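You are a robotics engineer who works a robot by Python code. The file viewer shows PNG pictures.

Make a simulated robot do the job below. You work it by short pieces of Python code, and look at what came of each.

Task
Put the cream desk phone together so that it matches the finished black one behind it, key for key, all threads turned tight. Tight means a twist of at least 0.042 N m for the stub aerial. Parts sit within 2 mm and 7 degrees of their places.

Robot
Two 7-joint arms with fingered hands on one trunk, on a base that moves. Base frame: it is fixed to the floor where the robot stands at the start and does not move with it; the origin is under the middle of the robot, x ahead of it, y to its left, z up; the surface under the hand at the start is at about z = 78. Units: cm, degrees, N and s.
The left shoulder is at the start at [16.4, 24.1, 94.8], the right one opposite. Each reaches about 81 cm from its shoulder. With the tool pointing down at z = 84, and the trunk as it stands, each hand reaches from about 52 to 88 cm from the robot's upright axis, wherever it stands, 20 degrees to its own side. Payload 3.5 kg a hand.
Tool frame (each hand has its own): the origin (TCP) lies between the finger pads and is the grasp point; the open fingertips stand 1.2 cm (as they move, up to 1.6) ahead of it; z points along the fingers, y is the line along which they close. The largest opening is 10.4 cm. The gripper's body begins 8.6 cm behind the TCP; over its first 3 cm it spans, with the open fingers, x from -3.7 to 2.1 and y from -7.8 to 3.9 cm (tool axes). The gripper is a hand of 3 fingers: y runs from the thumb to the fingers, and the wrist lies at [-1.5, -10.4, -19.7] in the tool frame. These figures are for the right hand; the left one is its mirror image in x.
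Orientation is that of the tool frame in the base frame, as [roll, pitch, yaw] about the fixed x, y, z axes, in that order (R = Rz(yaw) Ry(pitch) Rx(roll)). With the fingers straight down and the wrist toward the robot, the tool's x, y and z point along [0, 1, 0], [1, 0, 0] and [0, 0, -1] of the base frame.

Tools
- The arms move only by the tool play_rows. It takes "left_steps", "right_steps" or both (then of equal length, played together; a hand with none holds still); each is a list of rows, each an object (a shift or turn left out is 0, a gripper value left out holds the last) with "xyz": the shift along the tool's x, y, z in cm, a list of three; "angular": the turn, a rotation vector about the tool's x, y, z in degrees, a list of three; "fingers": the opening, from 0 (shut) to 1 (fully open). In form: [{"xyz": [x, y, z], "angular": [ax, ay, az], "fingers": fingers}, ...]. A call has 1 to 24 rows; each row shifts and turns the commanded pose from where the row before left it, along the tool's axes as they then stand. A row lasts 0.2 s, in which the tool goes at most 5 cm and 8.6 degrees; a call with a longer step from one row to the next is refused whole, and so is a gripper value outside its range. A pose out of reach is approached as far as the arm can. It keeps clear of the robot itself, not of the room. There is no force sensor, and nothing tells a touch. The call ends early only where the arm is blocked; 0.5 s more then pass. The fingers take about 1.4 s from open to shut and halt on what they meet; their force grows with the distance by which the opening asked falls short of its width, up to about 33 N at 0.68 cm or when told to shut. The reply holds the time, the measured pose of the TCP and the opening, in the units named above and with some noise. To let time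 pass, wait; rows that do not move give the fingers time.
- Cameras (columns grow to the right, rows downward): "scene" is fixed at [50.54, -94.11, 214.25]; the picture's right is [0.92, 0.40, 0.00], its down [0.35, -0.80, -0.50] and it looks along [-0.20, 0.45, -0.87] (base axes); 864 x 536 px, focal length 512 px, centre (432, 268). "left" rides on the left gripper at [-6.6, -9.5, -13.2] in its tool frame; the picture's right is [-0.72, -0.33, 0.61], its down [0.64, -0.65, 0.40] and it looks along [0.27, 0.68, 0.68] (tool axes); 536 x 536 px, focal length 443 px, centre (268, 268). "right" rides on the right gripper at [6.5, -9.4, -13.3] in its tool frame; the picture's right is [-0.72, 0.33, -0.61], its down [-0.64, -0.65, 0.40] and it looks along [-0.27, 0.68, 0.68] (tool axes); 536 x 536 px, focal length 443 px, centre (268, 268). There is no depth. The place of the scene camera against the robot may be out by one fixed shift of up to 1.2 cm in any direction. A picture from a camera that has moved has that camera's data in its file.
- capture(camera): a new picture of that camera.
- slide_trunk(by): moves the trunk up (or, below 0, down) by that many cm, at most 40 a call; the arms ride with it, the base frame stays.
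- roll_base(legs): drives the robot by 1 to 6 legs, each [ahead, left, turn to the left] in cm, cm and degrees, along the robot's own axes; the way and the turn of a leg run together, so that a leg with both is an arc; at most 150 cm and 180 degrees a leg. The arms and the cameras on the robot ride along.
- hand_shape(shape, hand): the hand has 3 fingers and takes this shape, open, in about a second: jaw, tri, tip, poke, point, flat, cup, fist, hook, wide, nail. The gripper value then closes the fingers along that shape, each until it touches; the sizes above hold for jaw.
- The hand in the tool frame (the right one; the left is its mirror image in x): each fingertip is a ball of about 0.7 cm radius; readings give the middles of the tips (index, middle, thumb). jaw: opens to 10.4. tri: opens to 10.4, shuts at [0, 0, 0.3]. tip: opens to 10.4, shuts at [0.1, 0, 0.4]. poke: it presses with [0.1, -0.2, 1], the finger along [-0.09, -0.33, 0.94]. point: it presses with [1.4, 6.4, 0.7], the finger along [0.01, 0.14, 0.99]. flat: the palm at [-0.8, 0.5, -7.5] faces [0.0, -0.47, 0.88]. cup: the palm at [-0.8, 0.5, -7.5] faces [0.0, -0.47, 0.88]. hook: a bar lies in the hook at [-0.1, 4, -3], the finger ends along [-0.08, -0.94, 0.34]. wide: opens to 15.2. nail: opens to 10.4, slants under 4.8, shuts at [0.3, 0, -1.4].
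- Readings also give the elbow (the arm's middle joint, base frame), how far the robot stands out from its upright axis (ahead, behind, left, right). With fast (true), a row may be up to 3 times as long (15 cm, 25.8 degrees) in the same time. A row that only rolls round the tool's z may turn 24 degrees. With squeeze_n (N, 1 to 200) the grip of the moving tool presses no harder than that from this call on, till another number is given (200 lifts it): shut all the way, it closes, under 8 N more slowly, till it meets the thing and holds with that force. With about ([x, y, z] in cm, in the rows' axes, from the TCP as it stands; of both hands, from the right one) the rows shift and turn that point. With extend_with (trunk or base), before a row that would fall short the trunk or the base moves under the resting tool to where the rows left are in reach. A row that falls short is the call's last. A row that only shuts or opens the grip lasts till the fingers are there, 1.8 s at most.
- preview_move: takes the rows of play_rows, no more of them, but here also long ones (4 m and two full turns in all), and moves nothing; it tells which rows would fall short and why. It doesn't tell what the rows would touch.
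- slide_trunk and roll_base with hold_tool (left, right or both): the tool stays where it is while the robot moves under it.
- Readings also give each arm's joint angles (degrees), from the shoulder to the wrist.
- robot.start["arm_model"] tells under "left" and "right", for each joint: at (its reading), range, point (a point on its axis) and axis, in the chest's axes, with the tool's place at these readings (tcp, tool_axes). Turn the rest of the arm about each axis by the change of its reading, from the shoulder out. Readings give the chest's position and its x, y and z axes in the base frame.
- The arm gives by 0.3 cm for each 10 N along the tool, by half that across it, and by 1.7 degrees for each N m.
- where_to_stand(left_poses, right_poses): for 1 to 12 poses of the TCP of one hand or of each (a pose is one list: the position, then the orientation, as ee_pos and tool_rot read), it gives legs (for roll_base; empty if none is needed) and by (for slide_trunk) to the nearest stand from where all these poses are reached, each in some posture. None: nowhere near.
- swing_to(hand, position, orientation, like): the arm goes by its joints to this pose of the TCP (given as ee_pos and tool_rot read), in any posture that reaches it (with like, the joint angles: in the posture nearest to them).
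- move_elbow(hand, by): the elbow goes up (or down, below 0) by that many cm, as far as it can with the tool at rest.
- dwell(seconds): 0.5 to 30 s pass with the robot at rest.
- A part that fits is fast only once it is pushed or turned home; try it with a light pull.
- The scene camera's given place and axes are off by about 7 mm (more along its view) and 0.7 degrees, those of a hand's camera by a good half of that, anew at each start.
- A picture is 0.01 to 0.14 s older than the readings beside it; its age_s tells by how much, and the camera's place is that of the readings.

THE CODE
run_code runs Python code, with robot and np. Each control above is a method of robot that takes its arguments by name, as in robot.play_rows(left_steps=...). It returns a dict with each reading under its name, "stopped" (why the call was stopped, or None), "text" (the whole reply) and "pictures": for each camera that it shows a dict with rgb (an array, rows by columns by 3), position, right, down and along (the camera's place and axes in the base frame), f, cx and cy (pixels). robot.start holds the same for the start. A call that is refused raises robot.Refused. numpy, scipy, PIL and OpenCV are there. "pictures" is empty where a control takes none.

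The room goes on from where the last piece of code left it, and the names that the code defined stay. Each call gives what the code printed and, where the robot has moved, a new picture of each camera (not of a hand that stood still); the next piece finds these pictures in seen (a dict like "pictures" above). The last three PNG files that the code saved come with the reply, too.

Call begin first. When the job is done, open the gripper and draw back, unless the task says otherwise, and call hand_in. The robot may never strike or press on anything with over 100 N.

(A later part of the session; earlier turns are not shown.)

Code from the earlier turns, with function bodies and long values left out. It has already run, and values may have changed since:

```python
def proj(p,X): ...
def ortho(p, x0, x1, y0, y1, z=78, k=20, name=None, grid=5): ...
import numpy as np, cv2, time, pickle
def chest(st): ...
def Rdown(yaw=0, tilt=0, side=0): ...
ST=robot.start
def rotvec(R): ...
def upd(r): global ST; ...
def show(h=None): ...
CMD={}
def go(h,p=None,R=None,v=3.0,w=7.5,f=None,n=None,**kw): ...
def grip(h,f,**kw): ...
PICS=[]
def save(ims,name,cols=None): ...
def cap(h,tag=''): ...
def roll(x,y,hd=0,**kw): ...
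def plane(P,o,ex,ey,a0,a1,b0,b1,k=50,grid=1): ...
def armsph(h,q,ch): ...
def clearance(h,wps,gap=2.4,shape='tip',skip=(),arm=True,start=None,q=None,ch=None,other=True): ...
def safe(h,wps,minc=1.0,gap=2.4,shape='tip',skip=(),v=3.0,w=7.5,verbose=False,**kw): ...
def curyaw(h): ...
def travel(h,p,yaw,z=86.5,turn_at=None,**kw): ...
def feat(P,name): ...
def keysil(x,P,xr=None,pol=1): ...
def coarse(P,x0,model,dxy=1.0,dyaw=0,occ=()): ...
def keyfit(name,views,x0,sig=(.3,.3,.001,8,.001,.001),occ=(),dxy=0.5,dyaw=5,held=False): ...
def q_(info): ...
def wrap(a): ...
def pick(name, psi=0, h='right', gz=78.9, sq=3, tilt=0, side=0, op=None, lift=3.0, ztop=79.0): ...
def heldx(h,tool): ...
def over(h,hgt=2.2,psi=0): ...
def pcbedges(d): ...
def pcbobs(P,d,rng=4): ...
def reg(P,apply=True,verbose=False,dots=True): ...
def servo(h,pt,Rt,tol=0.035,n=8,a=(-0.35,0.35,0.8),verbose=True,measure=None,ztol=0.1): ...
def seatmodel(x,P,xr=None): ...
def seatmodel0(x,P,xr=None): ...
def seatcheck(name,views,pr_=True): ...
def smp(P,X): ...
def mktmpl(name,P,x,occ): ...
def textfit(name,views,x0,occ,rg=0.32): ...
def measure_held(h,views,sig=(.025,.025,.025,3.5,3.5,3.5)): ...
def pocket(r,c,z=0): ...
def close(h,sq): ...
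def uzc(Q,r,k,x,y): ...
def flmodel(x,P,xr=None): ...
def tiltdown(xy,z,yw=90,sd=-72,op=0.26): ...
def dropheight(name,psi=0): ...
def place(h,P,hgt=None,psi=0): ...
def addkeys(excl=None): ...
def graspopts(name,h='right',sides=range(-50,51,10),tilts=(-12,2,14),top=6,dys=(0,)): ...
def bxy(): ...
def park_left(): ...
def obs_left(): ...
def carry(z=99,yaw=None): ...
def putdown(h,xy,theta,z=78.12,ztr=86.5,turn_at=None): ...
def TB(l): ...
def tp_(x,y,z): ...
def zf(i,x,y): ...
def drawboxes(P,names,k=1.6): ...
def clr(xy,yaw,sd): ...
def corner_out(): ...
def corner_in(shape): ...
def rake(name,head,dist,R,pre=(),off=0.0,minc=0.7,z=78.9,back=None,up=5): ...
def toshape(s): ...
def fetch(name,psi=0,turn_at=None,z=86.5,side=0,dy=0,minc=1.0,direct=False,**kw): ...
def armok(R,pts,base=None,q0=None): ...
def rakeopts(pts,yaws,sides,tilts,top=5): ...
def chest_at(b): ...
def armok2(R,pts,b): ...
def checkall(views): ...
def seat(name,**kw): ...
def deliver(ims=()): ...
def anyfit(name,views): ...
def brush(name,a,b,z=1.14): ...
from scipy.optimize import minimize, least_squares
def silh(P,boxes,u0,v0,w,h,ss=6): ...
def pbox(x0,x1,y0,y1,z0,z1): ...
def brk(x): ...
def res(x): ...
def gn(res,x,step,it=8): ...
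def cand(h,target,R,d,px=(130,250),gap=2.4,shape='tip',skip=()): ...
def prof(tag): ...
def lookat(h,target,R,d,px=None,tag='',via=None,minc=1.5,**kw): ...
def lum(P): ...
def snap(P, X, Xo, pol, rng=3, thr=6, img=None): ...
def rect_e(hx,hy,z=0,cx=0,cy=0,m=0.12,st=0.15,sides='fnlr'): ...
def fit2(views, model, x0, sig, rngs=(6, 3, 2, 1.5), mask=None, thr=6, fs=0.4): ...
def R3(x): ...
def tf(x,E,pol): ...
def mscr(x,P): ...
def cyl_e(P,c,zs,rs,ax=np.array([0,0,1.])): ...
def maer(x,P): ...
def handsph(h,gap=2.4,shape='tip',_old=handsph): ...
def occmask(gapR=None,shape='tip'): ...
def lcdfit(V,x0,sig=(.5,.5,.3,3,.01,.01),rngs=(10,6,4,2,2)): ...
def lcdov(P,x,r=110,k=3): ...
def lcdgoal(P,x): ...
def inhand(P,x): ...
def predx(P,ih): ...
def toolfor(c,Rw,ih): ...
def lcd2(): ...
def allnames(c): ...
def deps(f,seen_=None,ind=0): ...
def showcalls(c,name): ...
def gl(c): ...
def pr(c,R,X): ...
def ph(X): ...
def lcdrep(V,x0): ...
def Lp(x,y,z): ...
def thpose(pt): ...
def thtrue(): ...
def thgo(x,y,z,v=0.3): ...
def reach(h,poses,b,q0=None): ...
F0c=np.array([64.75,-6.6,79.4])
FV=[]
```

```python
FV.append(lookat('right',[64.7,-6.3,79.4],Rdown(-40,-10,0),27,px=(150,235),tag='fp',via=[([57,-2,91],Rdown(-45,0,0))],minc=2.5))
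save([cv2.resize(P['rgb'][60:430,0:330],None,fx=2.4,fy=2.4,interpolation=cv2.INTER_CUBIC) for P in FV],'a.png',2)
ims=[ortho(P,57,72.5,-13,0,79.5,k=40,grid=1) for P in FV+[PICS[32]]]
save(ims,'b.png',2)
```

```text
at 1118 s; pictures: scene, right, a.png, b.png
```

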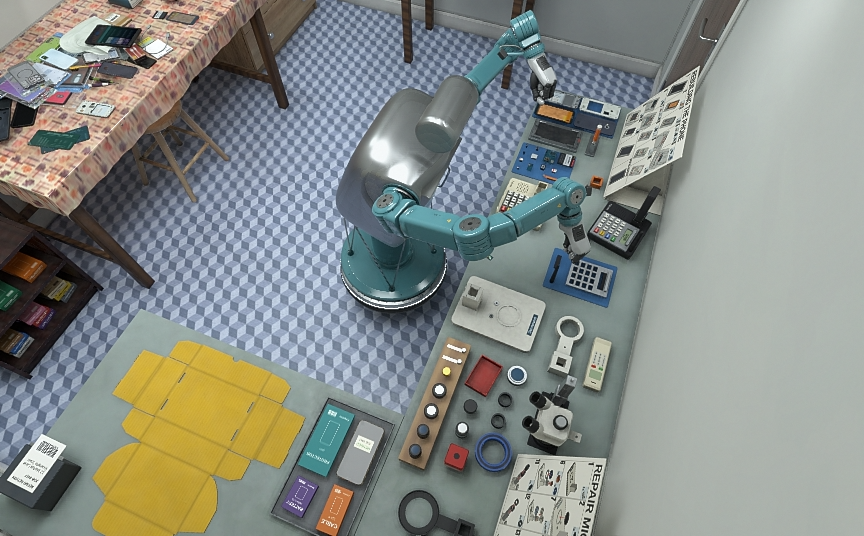

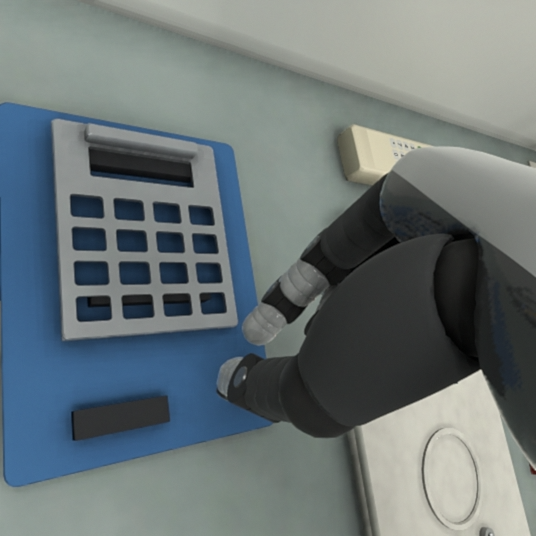

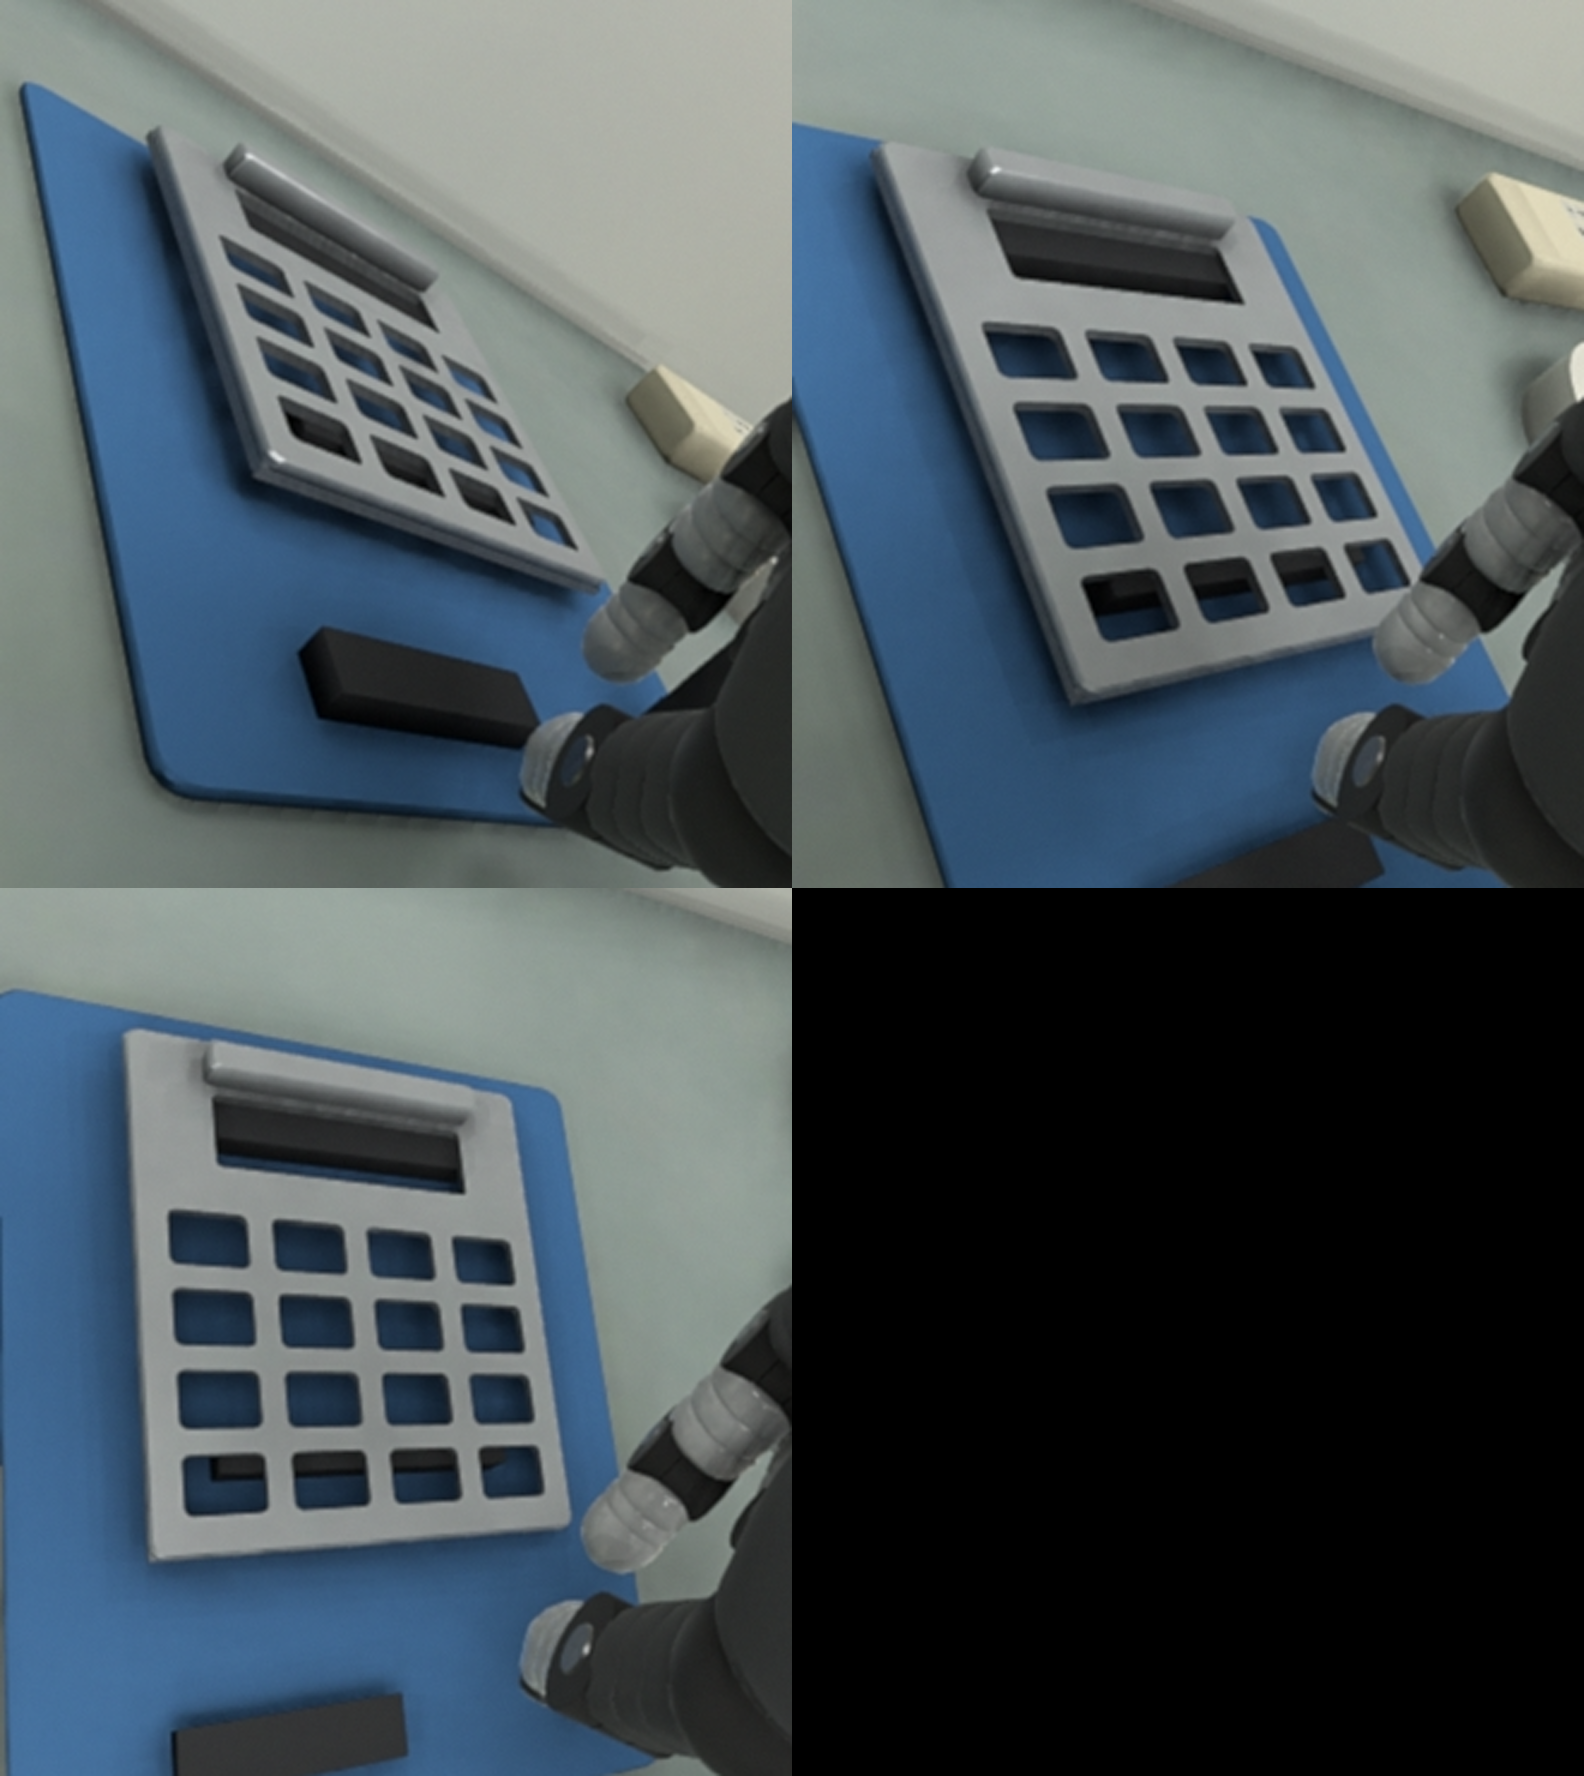

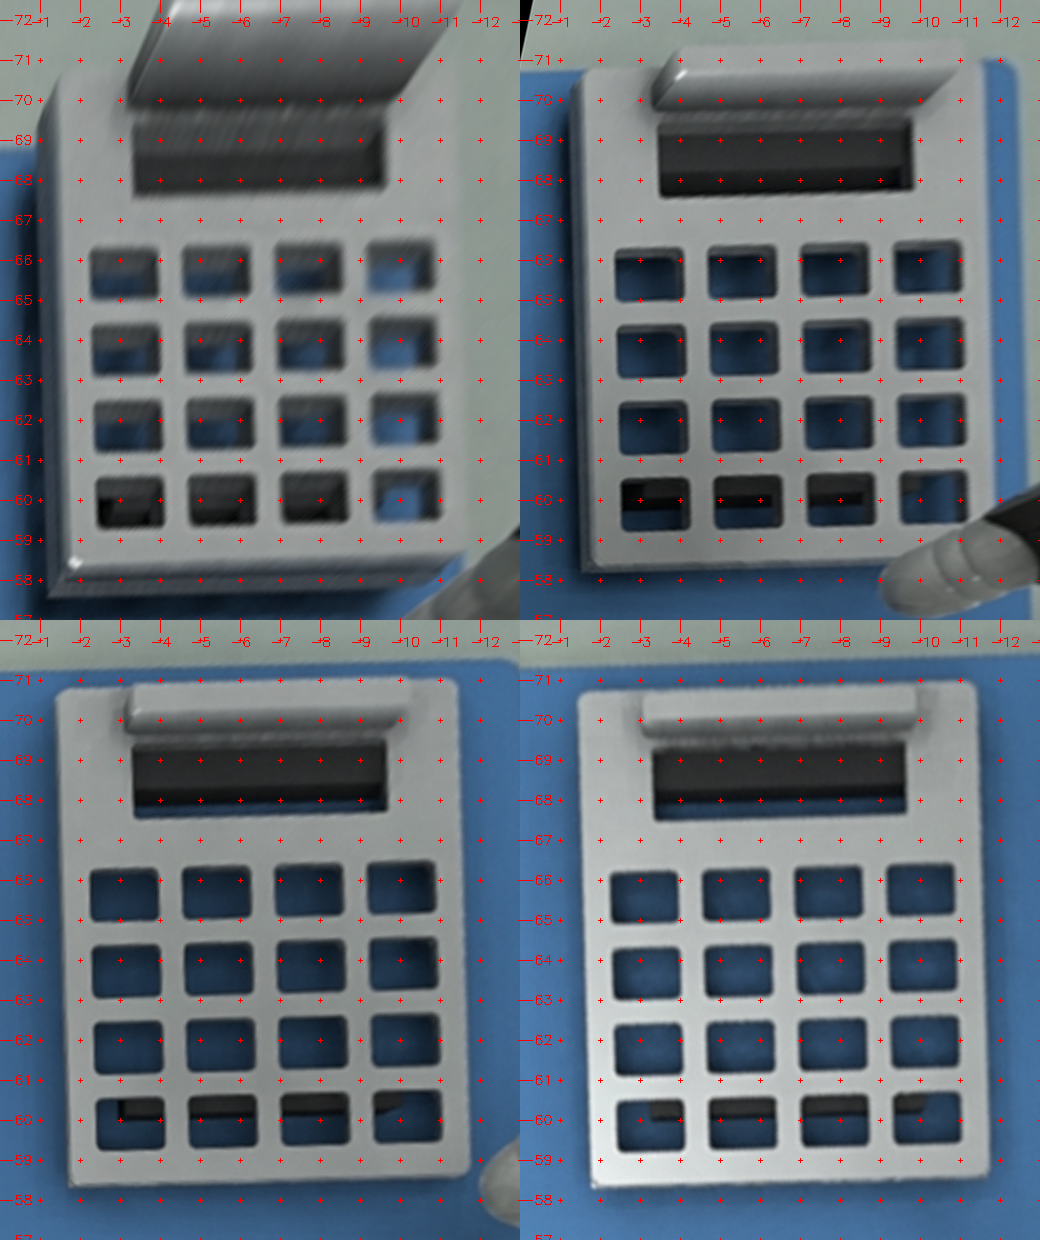

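```python
def holes_e(hx,hy):
    X=[];N=[];T=[]
    for r_ in range(4):
        for c_3 in range(4):
            a,b,c=rect_e(hx,hy,0,(1.5-r_)*1.9,(1.5-c_3)*2.3,m=0.35,st=(1.5,1.5)); X.append(a);N.append(b);T.append(c)
    return np.vstack(X),np.vstack(N),np.vstack(T)
def mfp(x,P): return [tf(x,holes_e(x[6],x[7]),1)]
for V in (FV,FV[1:],FV+[PICS[32],PICS[34]],[PICS[32],PICS[33],PICS[34],PICS[35]]):
    xf,r,n=fit2(V,mfp,[62.85,-6.6,79.5,1.6,0,0,0.66,0.86],[.5,.5,.5,3,.01,.01,.1,.1],rngs=(5,4,3,2),mask=occmask()); print(xf.round(3),round(r,2),n)
# single-view PnP using the known pitch
XS=[]
for P in FV+[PICS[32]]:
    x,r,n=fit2([P],mfp,xf,[.5,.5,.5,3,2,2,.1,.1],rngs=(5,4,3,2),mask=occmask()); print(x.round(3),round(r,2),n); XS.append(x)
ims=[plane(P,x[:3],-R3(x)[:,1],-R3(x)[:,0],-6,6,-9,5.5,k=50,grid=0.5) for P,x in zip(FV[2:]+[PICS[32]],XS[2:])]
save(ims,'a.png',2)
x=XS[0];R=R3(x)
i1=plane(FV[0],x[:3]+R@[-4.4,0,0],-R[:,1],-R[:,2],-6,6,-1.5,1.5,k=110,grid=0.5)
i2=plane(FV[0],x[:3]+R@[0,5.0,0],-R[:,0],-R[:,2],-8.5,5,-1.5,1.5,k=98,grid=0.5)
x=XS[1];R=R3(x)
i3=plane(FV[1],x[:3]+R@[0,5.0,0],-R[:,0],-R[:,2],-8.5,5,-1.5,1.5,k=98,grid=0.5)
i4=plane(FV[0],XS[0][:3]+R3(XS[0])@[0,3.35,0],-R[:,0],-R[:,2],-9,-5,-1.5,1,k=150,grid=0.5)
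save([i1,i2,i3,i4],'b.png',1)
```

```text
[62.84  -6.653 79.525  1.527 -0.012 -0.004  0.663  0.864] 0.36 575
[62.765 -6.597 79.685  1.541  0.001  0.014  0.66   0.858] 0.52 382
[62.843 -6.655 79.521  1.543 -0.012 -0.005  0.662  0.859] 0.46 959
[62.942 -6.64  79.417  1.562 -0.006  0.009  0.655  0.858] 0.28 767
[62.838 -6.596 79.525  1.573 -0.037  0.014  0.645  0.851] 0.07 192
[62.768 -6.66  79.639  1.551 -0.073  0.037  0.664  0.859] 0.1 190
[62.819 -6.613 79.601  1.554 -0.027  0.048  0.66   0.863] 0.09 192
[62.788 -6.642 79.554  1.576 -0.018 -0.138  0.653  0.856] 0.05 192
at 1118 s; pictures: a.png, b.png
```

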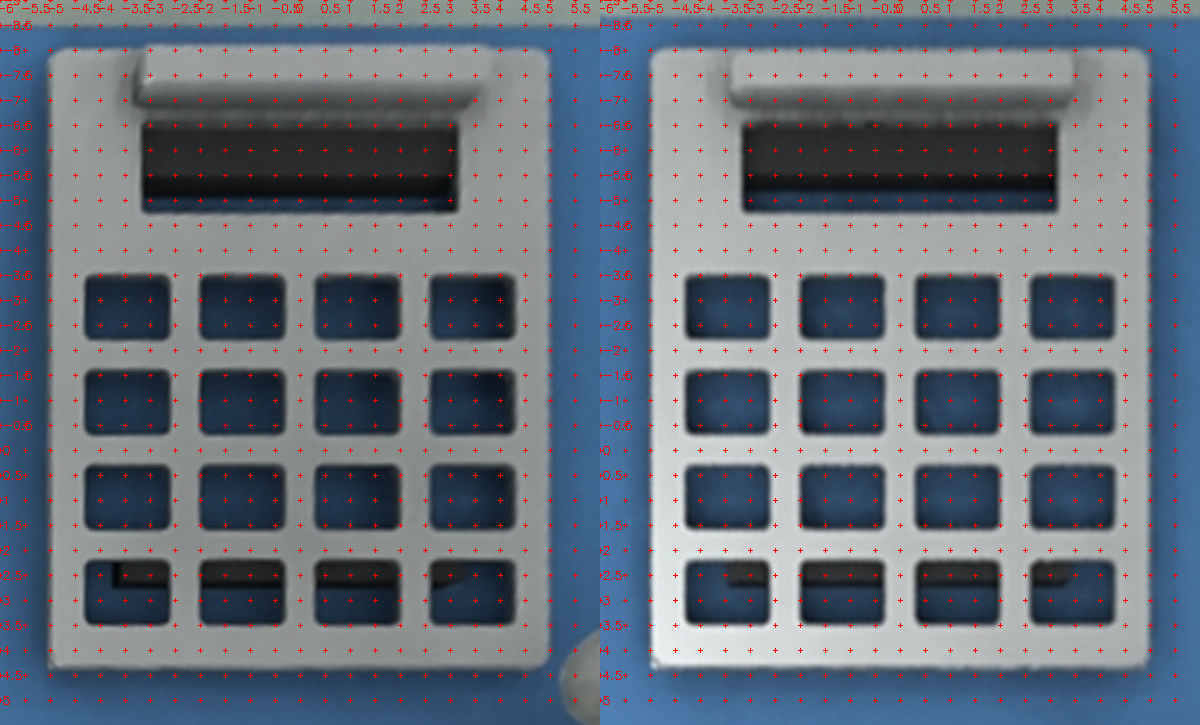

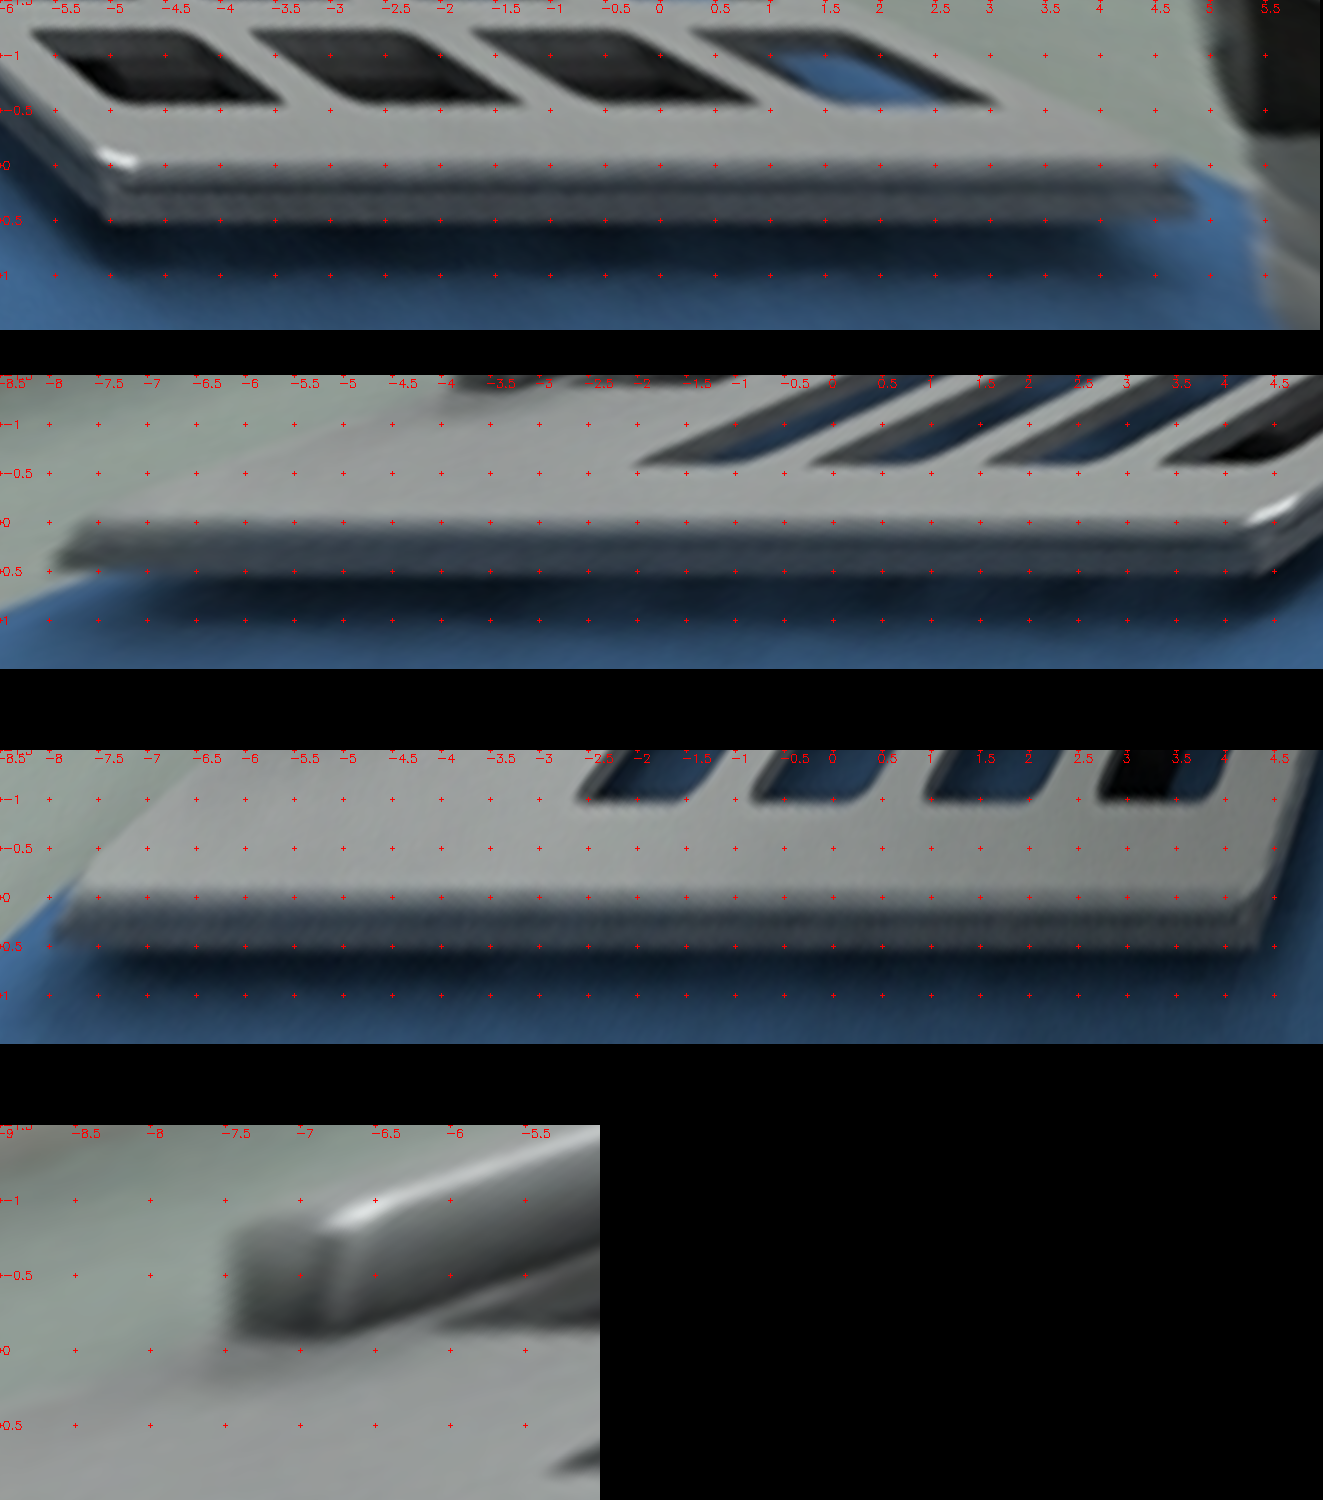

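```python
XF=np.array([62.82,-6.63,79.55,1.56,0,0]); HH=(0.658,0.859)
safe('right',[([52,-3,95],Rdown(-20,0,0)),([46,-3,96],Rdown(20,0,0))])
upd(robot.hand_shape(shape='wide',hand='right'))
WT={}
for f in (0.80,0.74,0.70,0.66,0.63):
    grip('right',f,squeeze_n=8); upd(robot.dwell(seconds=0.6)); WT[f]=np.array(ST['right_fingertips']); print(f,ST['right_finger_gap'],ST['right_fingertips'])
b0=ST['robot x, y, heading'][:2]; ch0=chest(ST)
for b in [(-11,6),(-8,4),(-6,2),(-6,6),(-4,2),(-6,-2),(-8,0)]:
    print(b,reach('right',[([46,0,90],Rdown(45,0,0)),([38,9.3,88],Rdown(90,1.5,0)),([38,9.3,82.2],Rdown(90,3,0)),([50,2,90],Rdown(90,0,0)),([65.3,-6.6,85],Rdown(91.5,1.5,0)),([65.3,-6.6,79.6],Rdown(91.5,1.5,0))],b),
      reach('left',[([45,25,98],Rdown(-50,15,0)),([45,21,89],Rdown(-75,15,0))],b))
```

```text
0.8 12.25 [[0.49, 6.8, -0.2], [-1.12, 6.87, -0.03], [-0.04, -6.8, -0.36]]
0.74 11.14 [[0.56, 6.34, -0.05], [-1.09, 6.33, 0.17], [-0.03, -6.42, -0.08]]
0.7 10.55 [[0.61, 5.88, 0.17], [-1.12, 6.01, 0.32], [0.11, -6.04, 0.05]]
0.66 10.23 [[0.59, 5.68, 0.25], [-1.09, 5.83, 0.46], [-0.01, -5.81, 0.21]]
0.63 9.46 [[0.51, 5.12, 0.46], [-1.06, 5.46, 0.42], [0.02, -5.63, 0.22]]
(-11, 6) [0.0, 0.0, 0.0, 0.0, 7.0, 3.0] [0.0, 0.0]
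(-8, 4) [0.0, 0.0, 0.0, 0.0, 1.2, 0.6] [0.0, 0.0]
(-6, 2) [0.0, 0.0, 0.0, 0.0, 0.0, 0.0] [0.0, 0.0]
(-6, 6) [0.0, 0.0, 0.0, 0.0, 0.0, 0.0] [0.0, 0.0]
(-4, 2) [0.0, 0.0, 0.0, 0.0, 0.0, 0.0] [0.0, 0.0]
(-6, -2) [0.0, 0.0, 0.0, 0.0, 0.0, 0.0] [0.0, 0.0]
(-8, 0) [0.0, 0.0, 0.0, 0.0, 1.4, 0.9] [0.0, 0.0]
at 1130 s; pictures: scene, right
```

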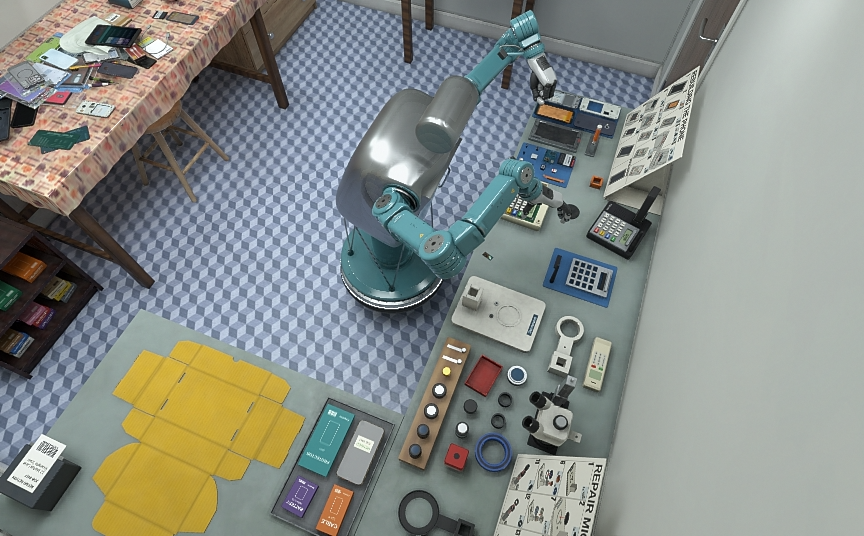

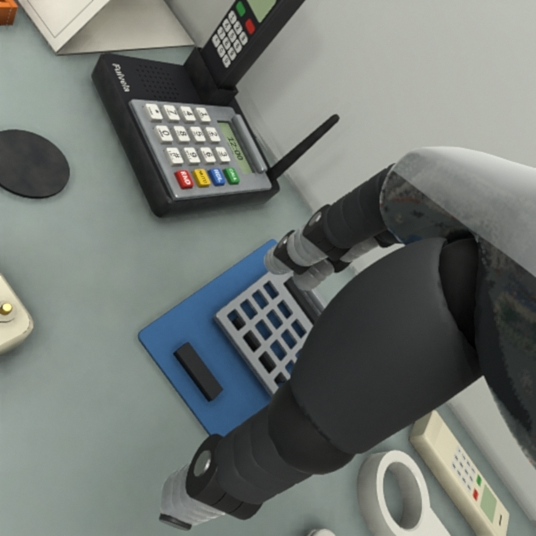

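```python
roll(-5,4)
grip('right',0.76,squeeze_n=8)
TIPS=np.array([[0.56,5.5,0.33],[-1.08,5.6,0.44],[0.0,-5.7,0.21]])
def levelR(yaw,T=TIPS):
    s=least_squares(lambda a:(lambda z:[z[0]-z[1],0.5*(z[0]+z[1])-z[2]])((T@Rdown(yaw,*a).T)[:,2]),[0,0]); return Rdown(yaw,*s.x),s.x
RF,a_=levelR(91.56); print(a_)
GF=np.array([-0.12,-0.1,0.30])   # tool point midway between thumb and the two fingers
def fpgoal(x,gx=2.45,gz=-0.30): return x[:3]+R3(x)@np.array([gx,0,gz])-RF@GF
pgF=fpgoal(XF); print(pgF)
print(clearance('right',[(pgF,RF)],start=(pgF+[0,0,5],RF),gap=11.5,shape='wide',skip=('plate',)))
safe('right',[([56,-3,96],Rdown(60,0,0)),([63,-5,92],RF),(pgF+[0,0,3.0],RF)],gap=11.5,shape='wide',verbose=True)
upd(robot.dwell(seconds=0.5))
def fpfit(V,x0,sig=(.5,.5,.5,3,3,3),rngs=(7,5,3,2,2)):
    return fit2(V,lambda x,P:[tf(x,holes_e(*HH),1)],x0,sig,rngs=rngs,mask=occmask(shape='wide'))
def fpov(P,x,k=2):
    R=R3(x); im=cv2.resize(P['rgb'],None,fx=k,fy=k,interpolation=cv2.INTER_CUBIC)
    E=[np.array([[(1.5-r_)*1.9+a*HH[0],(1.5-c_)*2.3+b*HH[1],0] for a,b in((1,1),(1,-1),(-1,-1),(-1,1),(1,1))]) for r_ in range(4) for c_ in range(4)]
    E+=[np.array([[8.03,5,z],[8.03,-5,z],[-4.33,-5,z],[-4.33,5,z],[8.03,5,z]]) for z in(0,-0.52)]
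    for e in E: cv2.polylines(im,[np.round((proj(P,e@R.T+x[:3])*k-.5)*16).astype(np.int32)],False,(255,0,0),1,cv2.LINE_AA,4)
    return im
P=cap('right'); x,r,n=fpfit([P],XF); print(x.round(3),r,n,P['tool'][0]-CMD['right'][0],ST['right_fingertips'])
save([fpov(P,x)],'a.png')
```

```text
base [-5.35, 4.05, 0.6]
[ 0.802 -3.788]
[65.127 -6.471 79.543]
[(0.35, 'table', 0), (2.68, 'mblock', 60), (5.08, 'aerial2', 54), (5.39, 'black', 32)]
clear [(1.46, 'plate', 0), (3.23, 'mblock', 60), (3.35, 'table', 0), (5.32, 'aerial2', 0)]
[62.888 -6.654 79.692  1.553 -0.057 -0.053] 0.2515849228625527 188 [-0.09  -0.015 -0.052] [[0.61, 6.2, 0.21], [-1.14, 6.47, 0.14], [0.02, -6.5, -0.22]]
at 1137 s; pictures: scene, right, left, a.png
```

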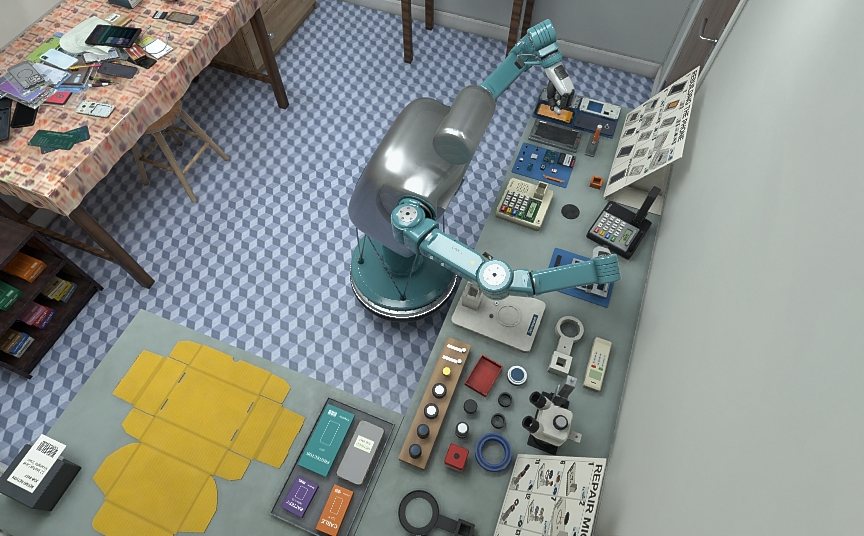

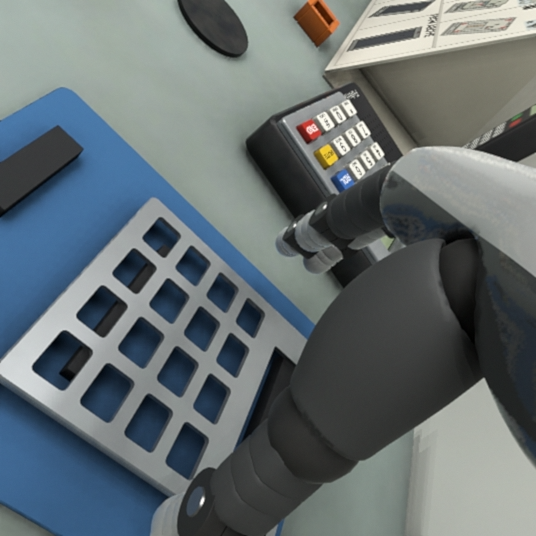

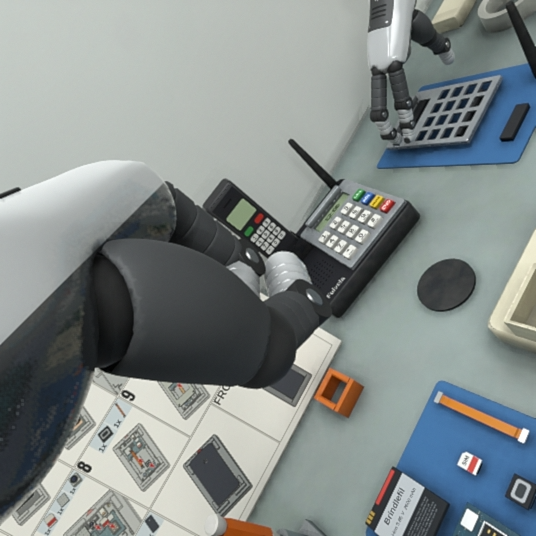

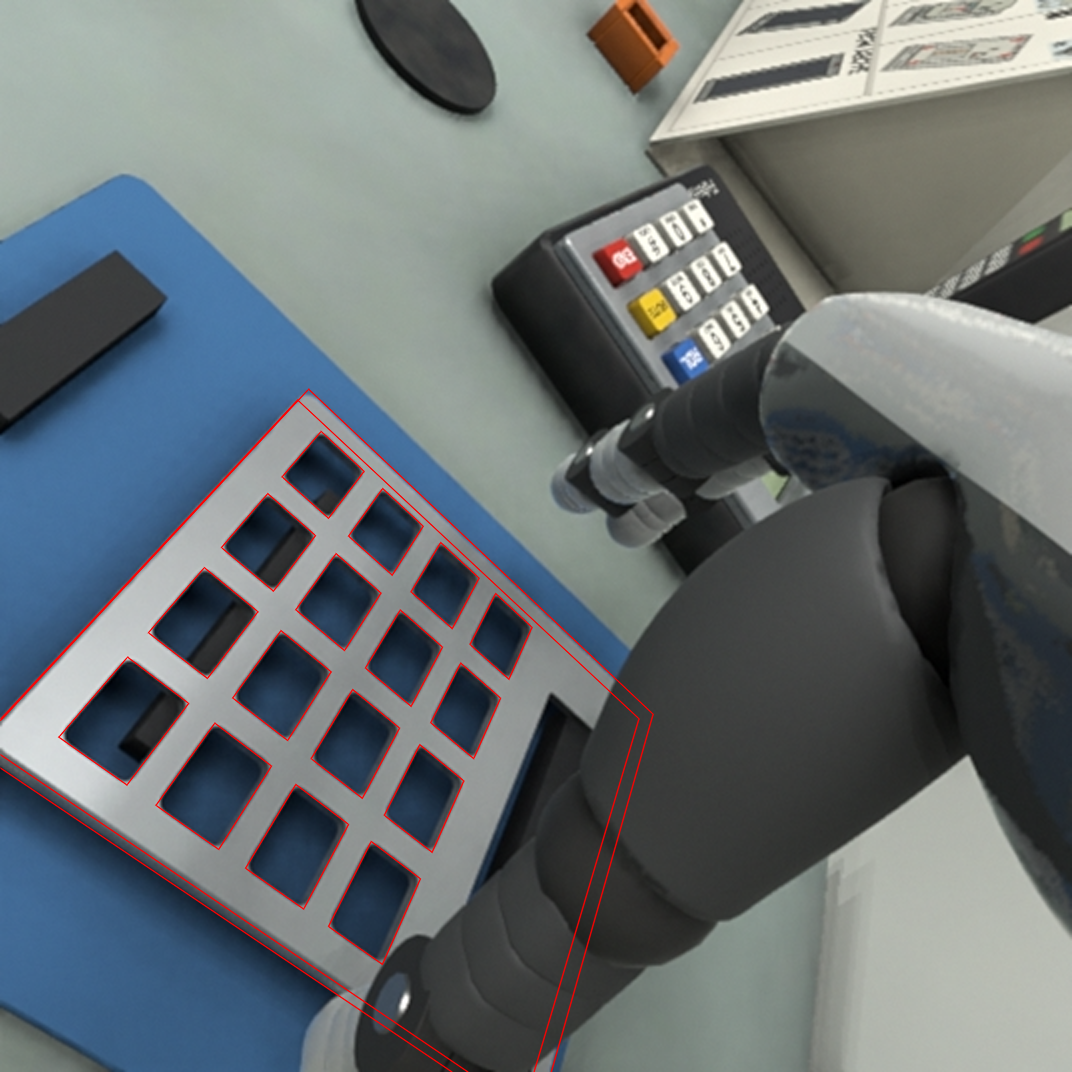

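```python
def fpcmd(P,x): return CMD['right'][0]+(fpgoal(x,gz=-0.32)-P['tool'][0])
g1=fpcmd(P,x); grip('right',0.72)
go('right',g1+[0,0,1.2],RF,v=1.0); upd(robot.dwell(seconds=0.5)); P=cap('right'); x,r,n=fpfit([P],x); g2=fpcmd(P,x); print(x.round(3),r,n,g1,g2,ST['right_fingertips'])
go('right',g2,RF,v=0.4); upd(robot.dwell(seconds=0.5)); P=cap('right'); x,r,n=fpfit([P],x)
def tipsin(P,x):
    tp,tR=P['tool']; return ((np.array(ST['right_fingertips'])@tR.T+tp-x[:3])@R3(x)).round(2)
print(x.round(3),r,n,(fpcmd(P,x)-CMD['right'][0]).round(3)); print(tipsin(P,x))
```

```text
[62.837 -6.654 79.629  1.523 -0.016 -0.039] 0.30287196293119256 181 [65.285 -6.481 79.72 ] [65.278 -6.588 79.648] [[0.52, 6.23, 0.04], [-1.1, 6.22, 0.32], [-0.01, -6.23, 0.09]]
[62.849 -6.669 79.618  1.582  0.038 -0.037] 0.3332265486846313 168 [-0.054  0.05   0.001]
[[ 1.85  6.27 -0.  ]
 [ 3.48  6.27 -0.17]
 [ 2.38 -6.18 -0.22]]
at 1141 s; pictures: scene, right
```

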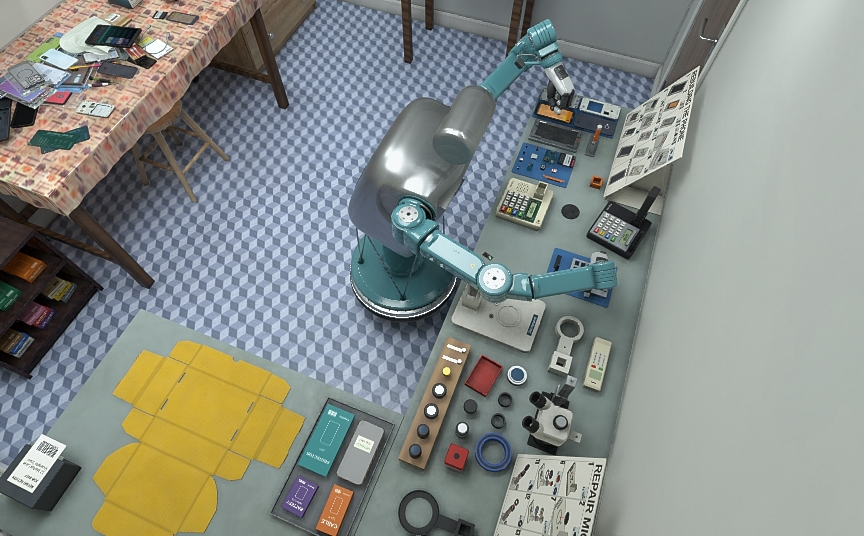

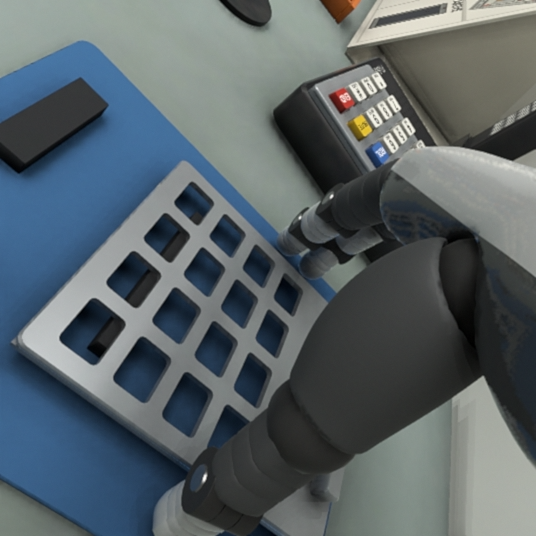

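```python
close('right',7); P=cap('right'); x,r,n=fpfit([P],x); print(x.round(3),r,n); print(tipsin(P,x).tolist(), ST['right_fingertips'])
IH=inhand(P,x); print('ih',IH[0].round(3),rotvec(IH[1]@R3(XF).T@RF).round(2))
go('right',CMD['right'][0]+[0,0,0.5],RF,v=0.25)
for k in range(5):
    upd(robot.dwell(seconds=0.5 if k==0 else 3)); P=cap('right'); x,r,n=fpfit([P],predx(P,IH)); IH=inhand(P,x)
    print(round(ST['t'],1),x.round(2),'ih',IH[0].round(3),rotvec(IH[1]@R3(XF).T@RF).round(2),tipsin(P,x).tolist())
save([fpov(P,x)],'a.png')
```

```text
close [(1.2, 9.99, 11.46), (1.7, 9.23, 11.06), (2.2, 9.39, 11.07), (2.7, 9.39, 11.07)]
[62.824 -6.947 79.736  1.876  0.02   1.209] 0.3399983414586453 164
[[1.81, 5.63, -0.54], [3.52, 5.54, -0.3], [2.36, -5.44, -0.17]] [[0.62, 5.23, 0.43], [-1.1, 5.14, 0.31], [-0.01, -5.84, 0.18]]
ih [ 2.362 -0.416 -0.184] [-0.02  0.   -0.  ]
1144.6 [62.95 -7.12 80.13  1.25  2.77  2.01] ih [ 2.381 -0.442 -0.238] [-0.03  0.05  0.01] [[1.95, 5.46, -0.57], [3.49, 5.6, -0.26], [2.36, -5.37, -0.09]]
1147.6 [62.99 -7.22 80.08  2.3   2.42  1.39] ih [ 2.34  -0.536 -0.191] [-0.02  0.04 -0.01] [[1.83, 5.6, -0.44], [3.59, 5.68, -0.21], [2.39, -5.47, -0.13]]
1150.6 [62.98 -7.19 80.13  1.74  3.22  1.42] ih [ 2.351 -0.505 -0.239] [-0.02  0.05 -0.  ] [[1.8, 5.59, -0.47], [3.55, 5.68, -0.21], [2.33, -5.49, -0.07]]
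1153.6 [62.94 -7.17 80.09  1.21  3.27  1.71] ih [ 2.395 -0.487 -0.211] [-0.03  0.06  0.01] [[1.79, 5.58, -0.46], [3.51, 5.6, -0.3], [2.34, -5.58, -0.05]]
1156.6 [62.98 -7.18 80.14  1.72  3.51  1.5 ] ih [ 2.349 -0.511 -0.244] [-0.02  0.06  0.  ] [[1.8, 5.59, -0.47], [3.52, 5.59, -0.3], [2.44, -5.44, -0.05]]
at 1157 s; pictures: scene, right, a.png
```

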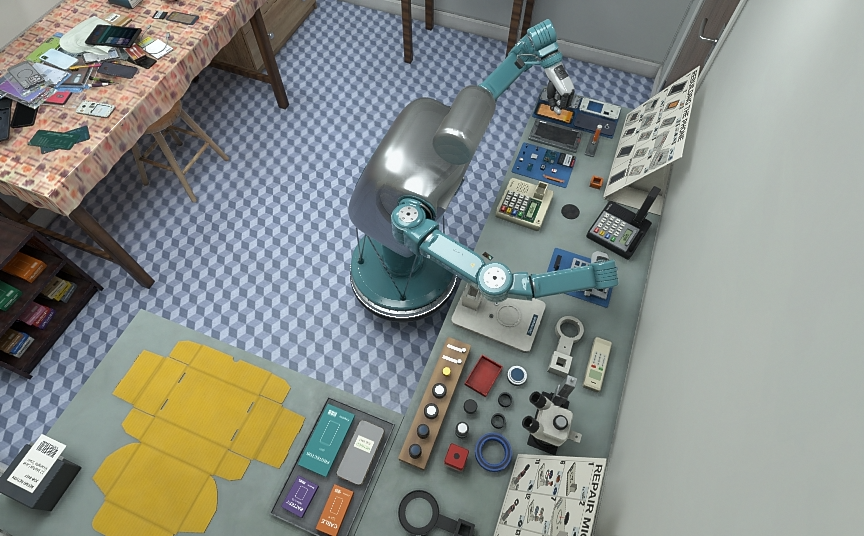

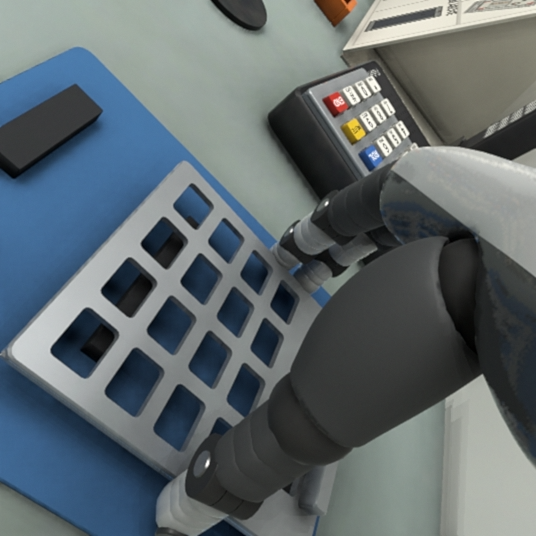

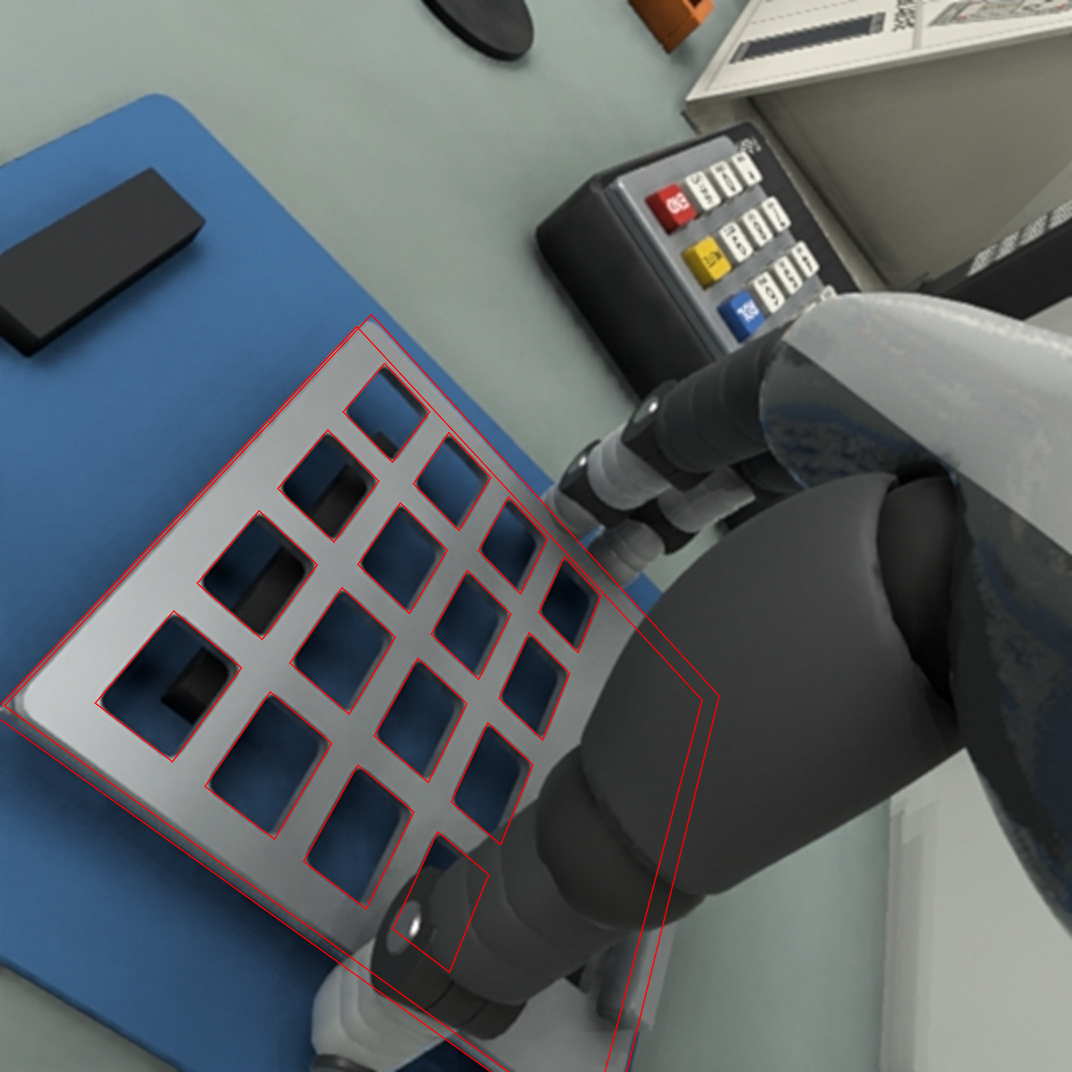

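```python
go('right',CMD['right'][0]-[0,0,0.55],RF,v=0.2); P=cap('right'); x,r,n=fpfit([P],predx(P,IH)); print(x.round(2))
grip('right',0.72); upd(robot.dwell(seconds=0.6)); P=cap('right'); x,r,n=fpfit([P],x); print(x.round(3),r,n,tipsin(P,x).tolist(),ST['right_fingertips'])
ims=[cv2.resize(PICS[i]['rgb'][400:536,120:300],None,fx=4,fy=4,interpolation=cv2.INTER_CUBIC) for i in(-1,-3)]+[cv2.resize(PICS[i]['rgb'][180:316,240:420],None,fx=4,fy=4,interpolation=cv2.INTER_CUBIC) for i in(-1,-3)]
save(ims,'a.png',2)
```

```text
[63.07 -7.15 79.74  1.65  1.29  1.5 ]
[63.017 -7.168 79.748  1.791  3.133  3.924] 0.382293223901603 162 [[1.79, 6.19, -0.77], [3.47, 6.62, -0.58], [2.38, -5.68, 0.22]] [[0.61, 5.73, 0.29], [-1.08, 6.16, 0.28], [-0.06, -6.17, 0.0]]
at 1160 s; pictures: scene, right, a.png
```

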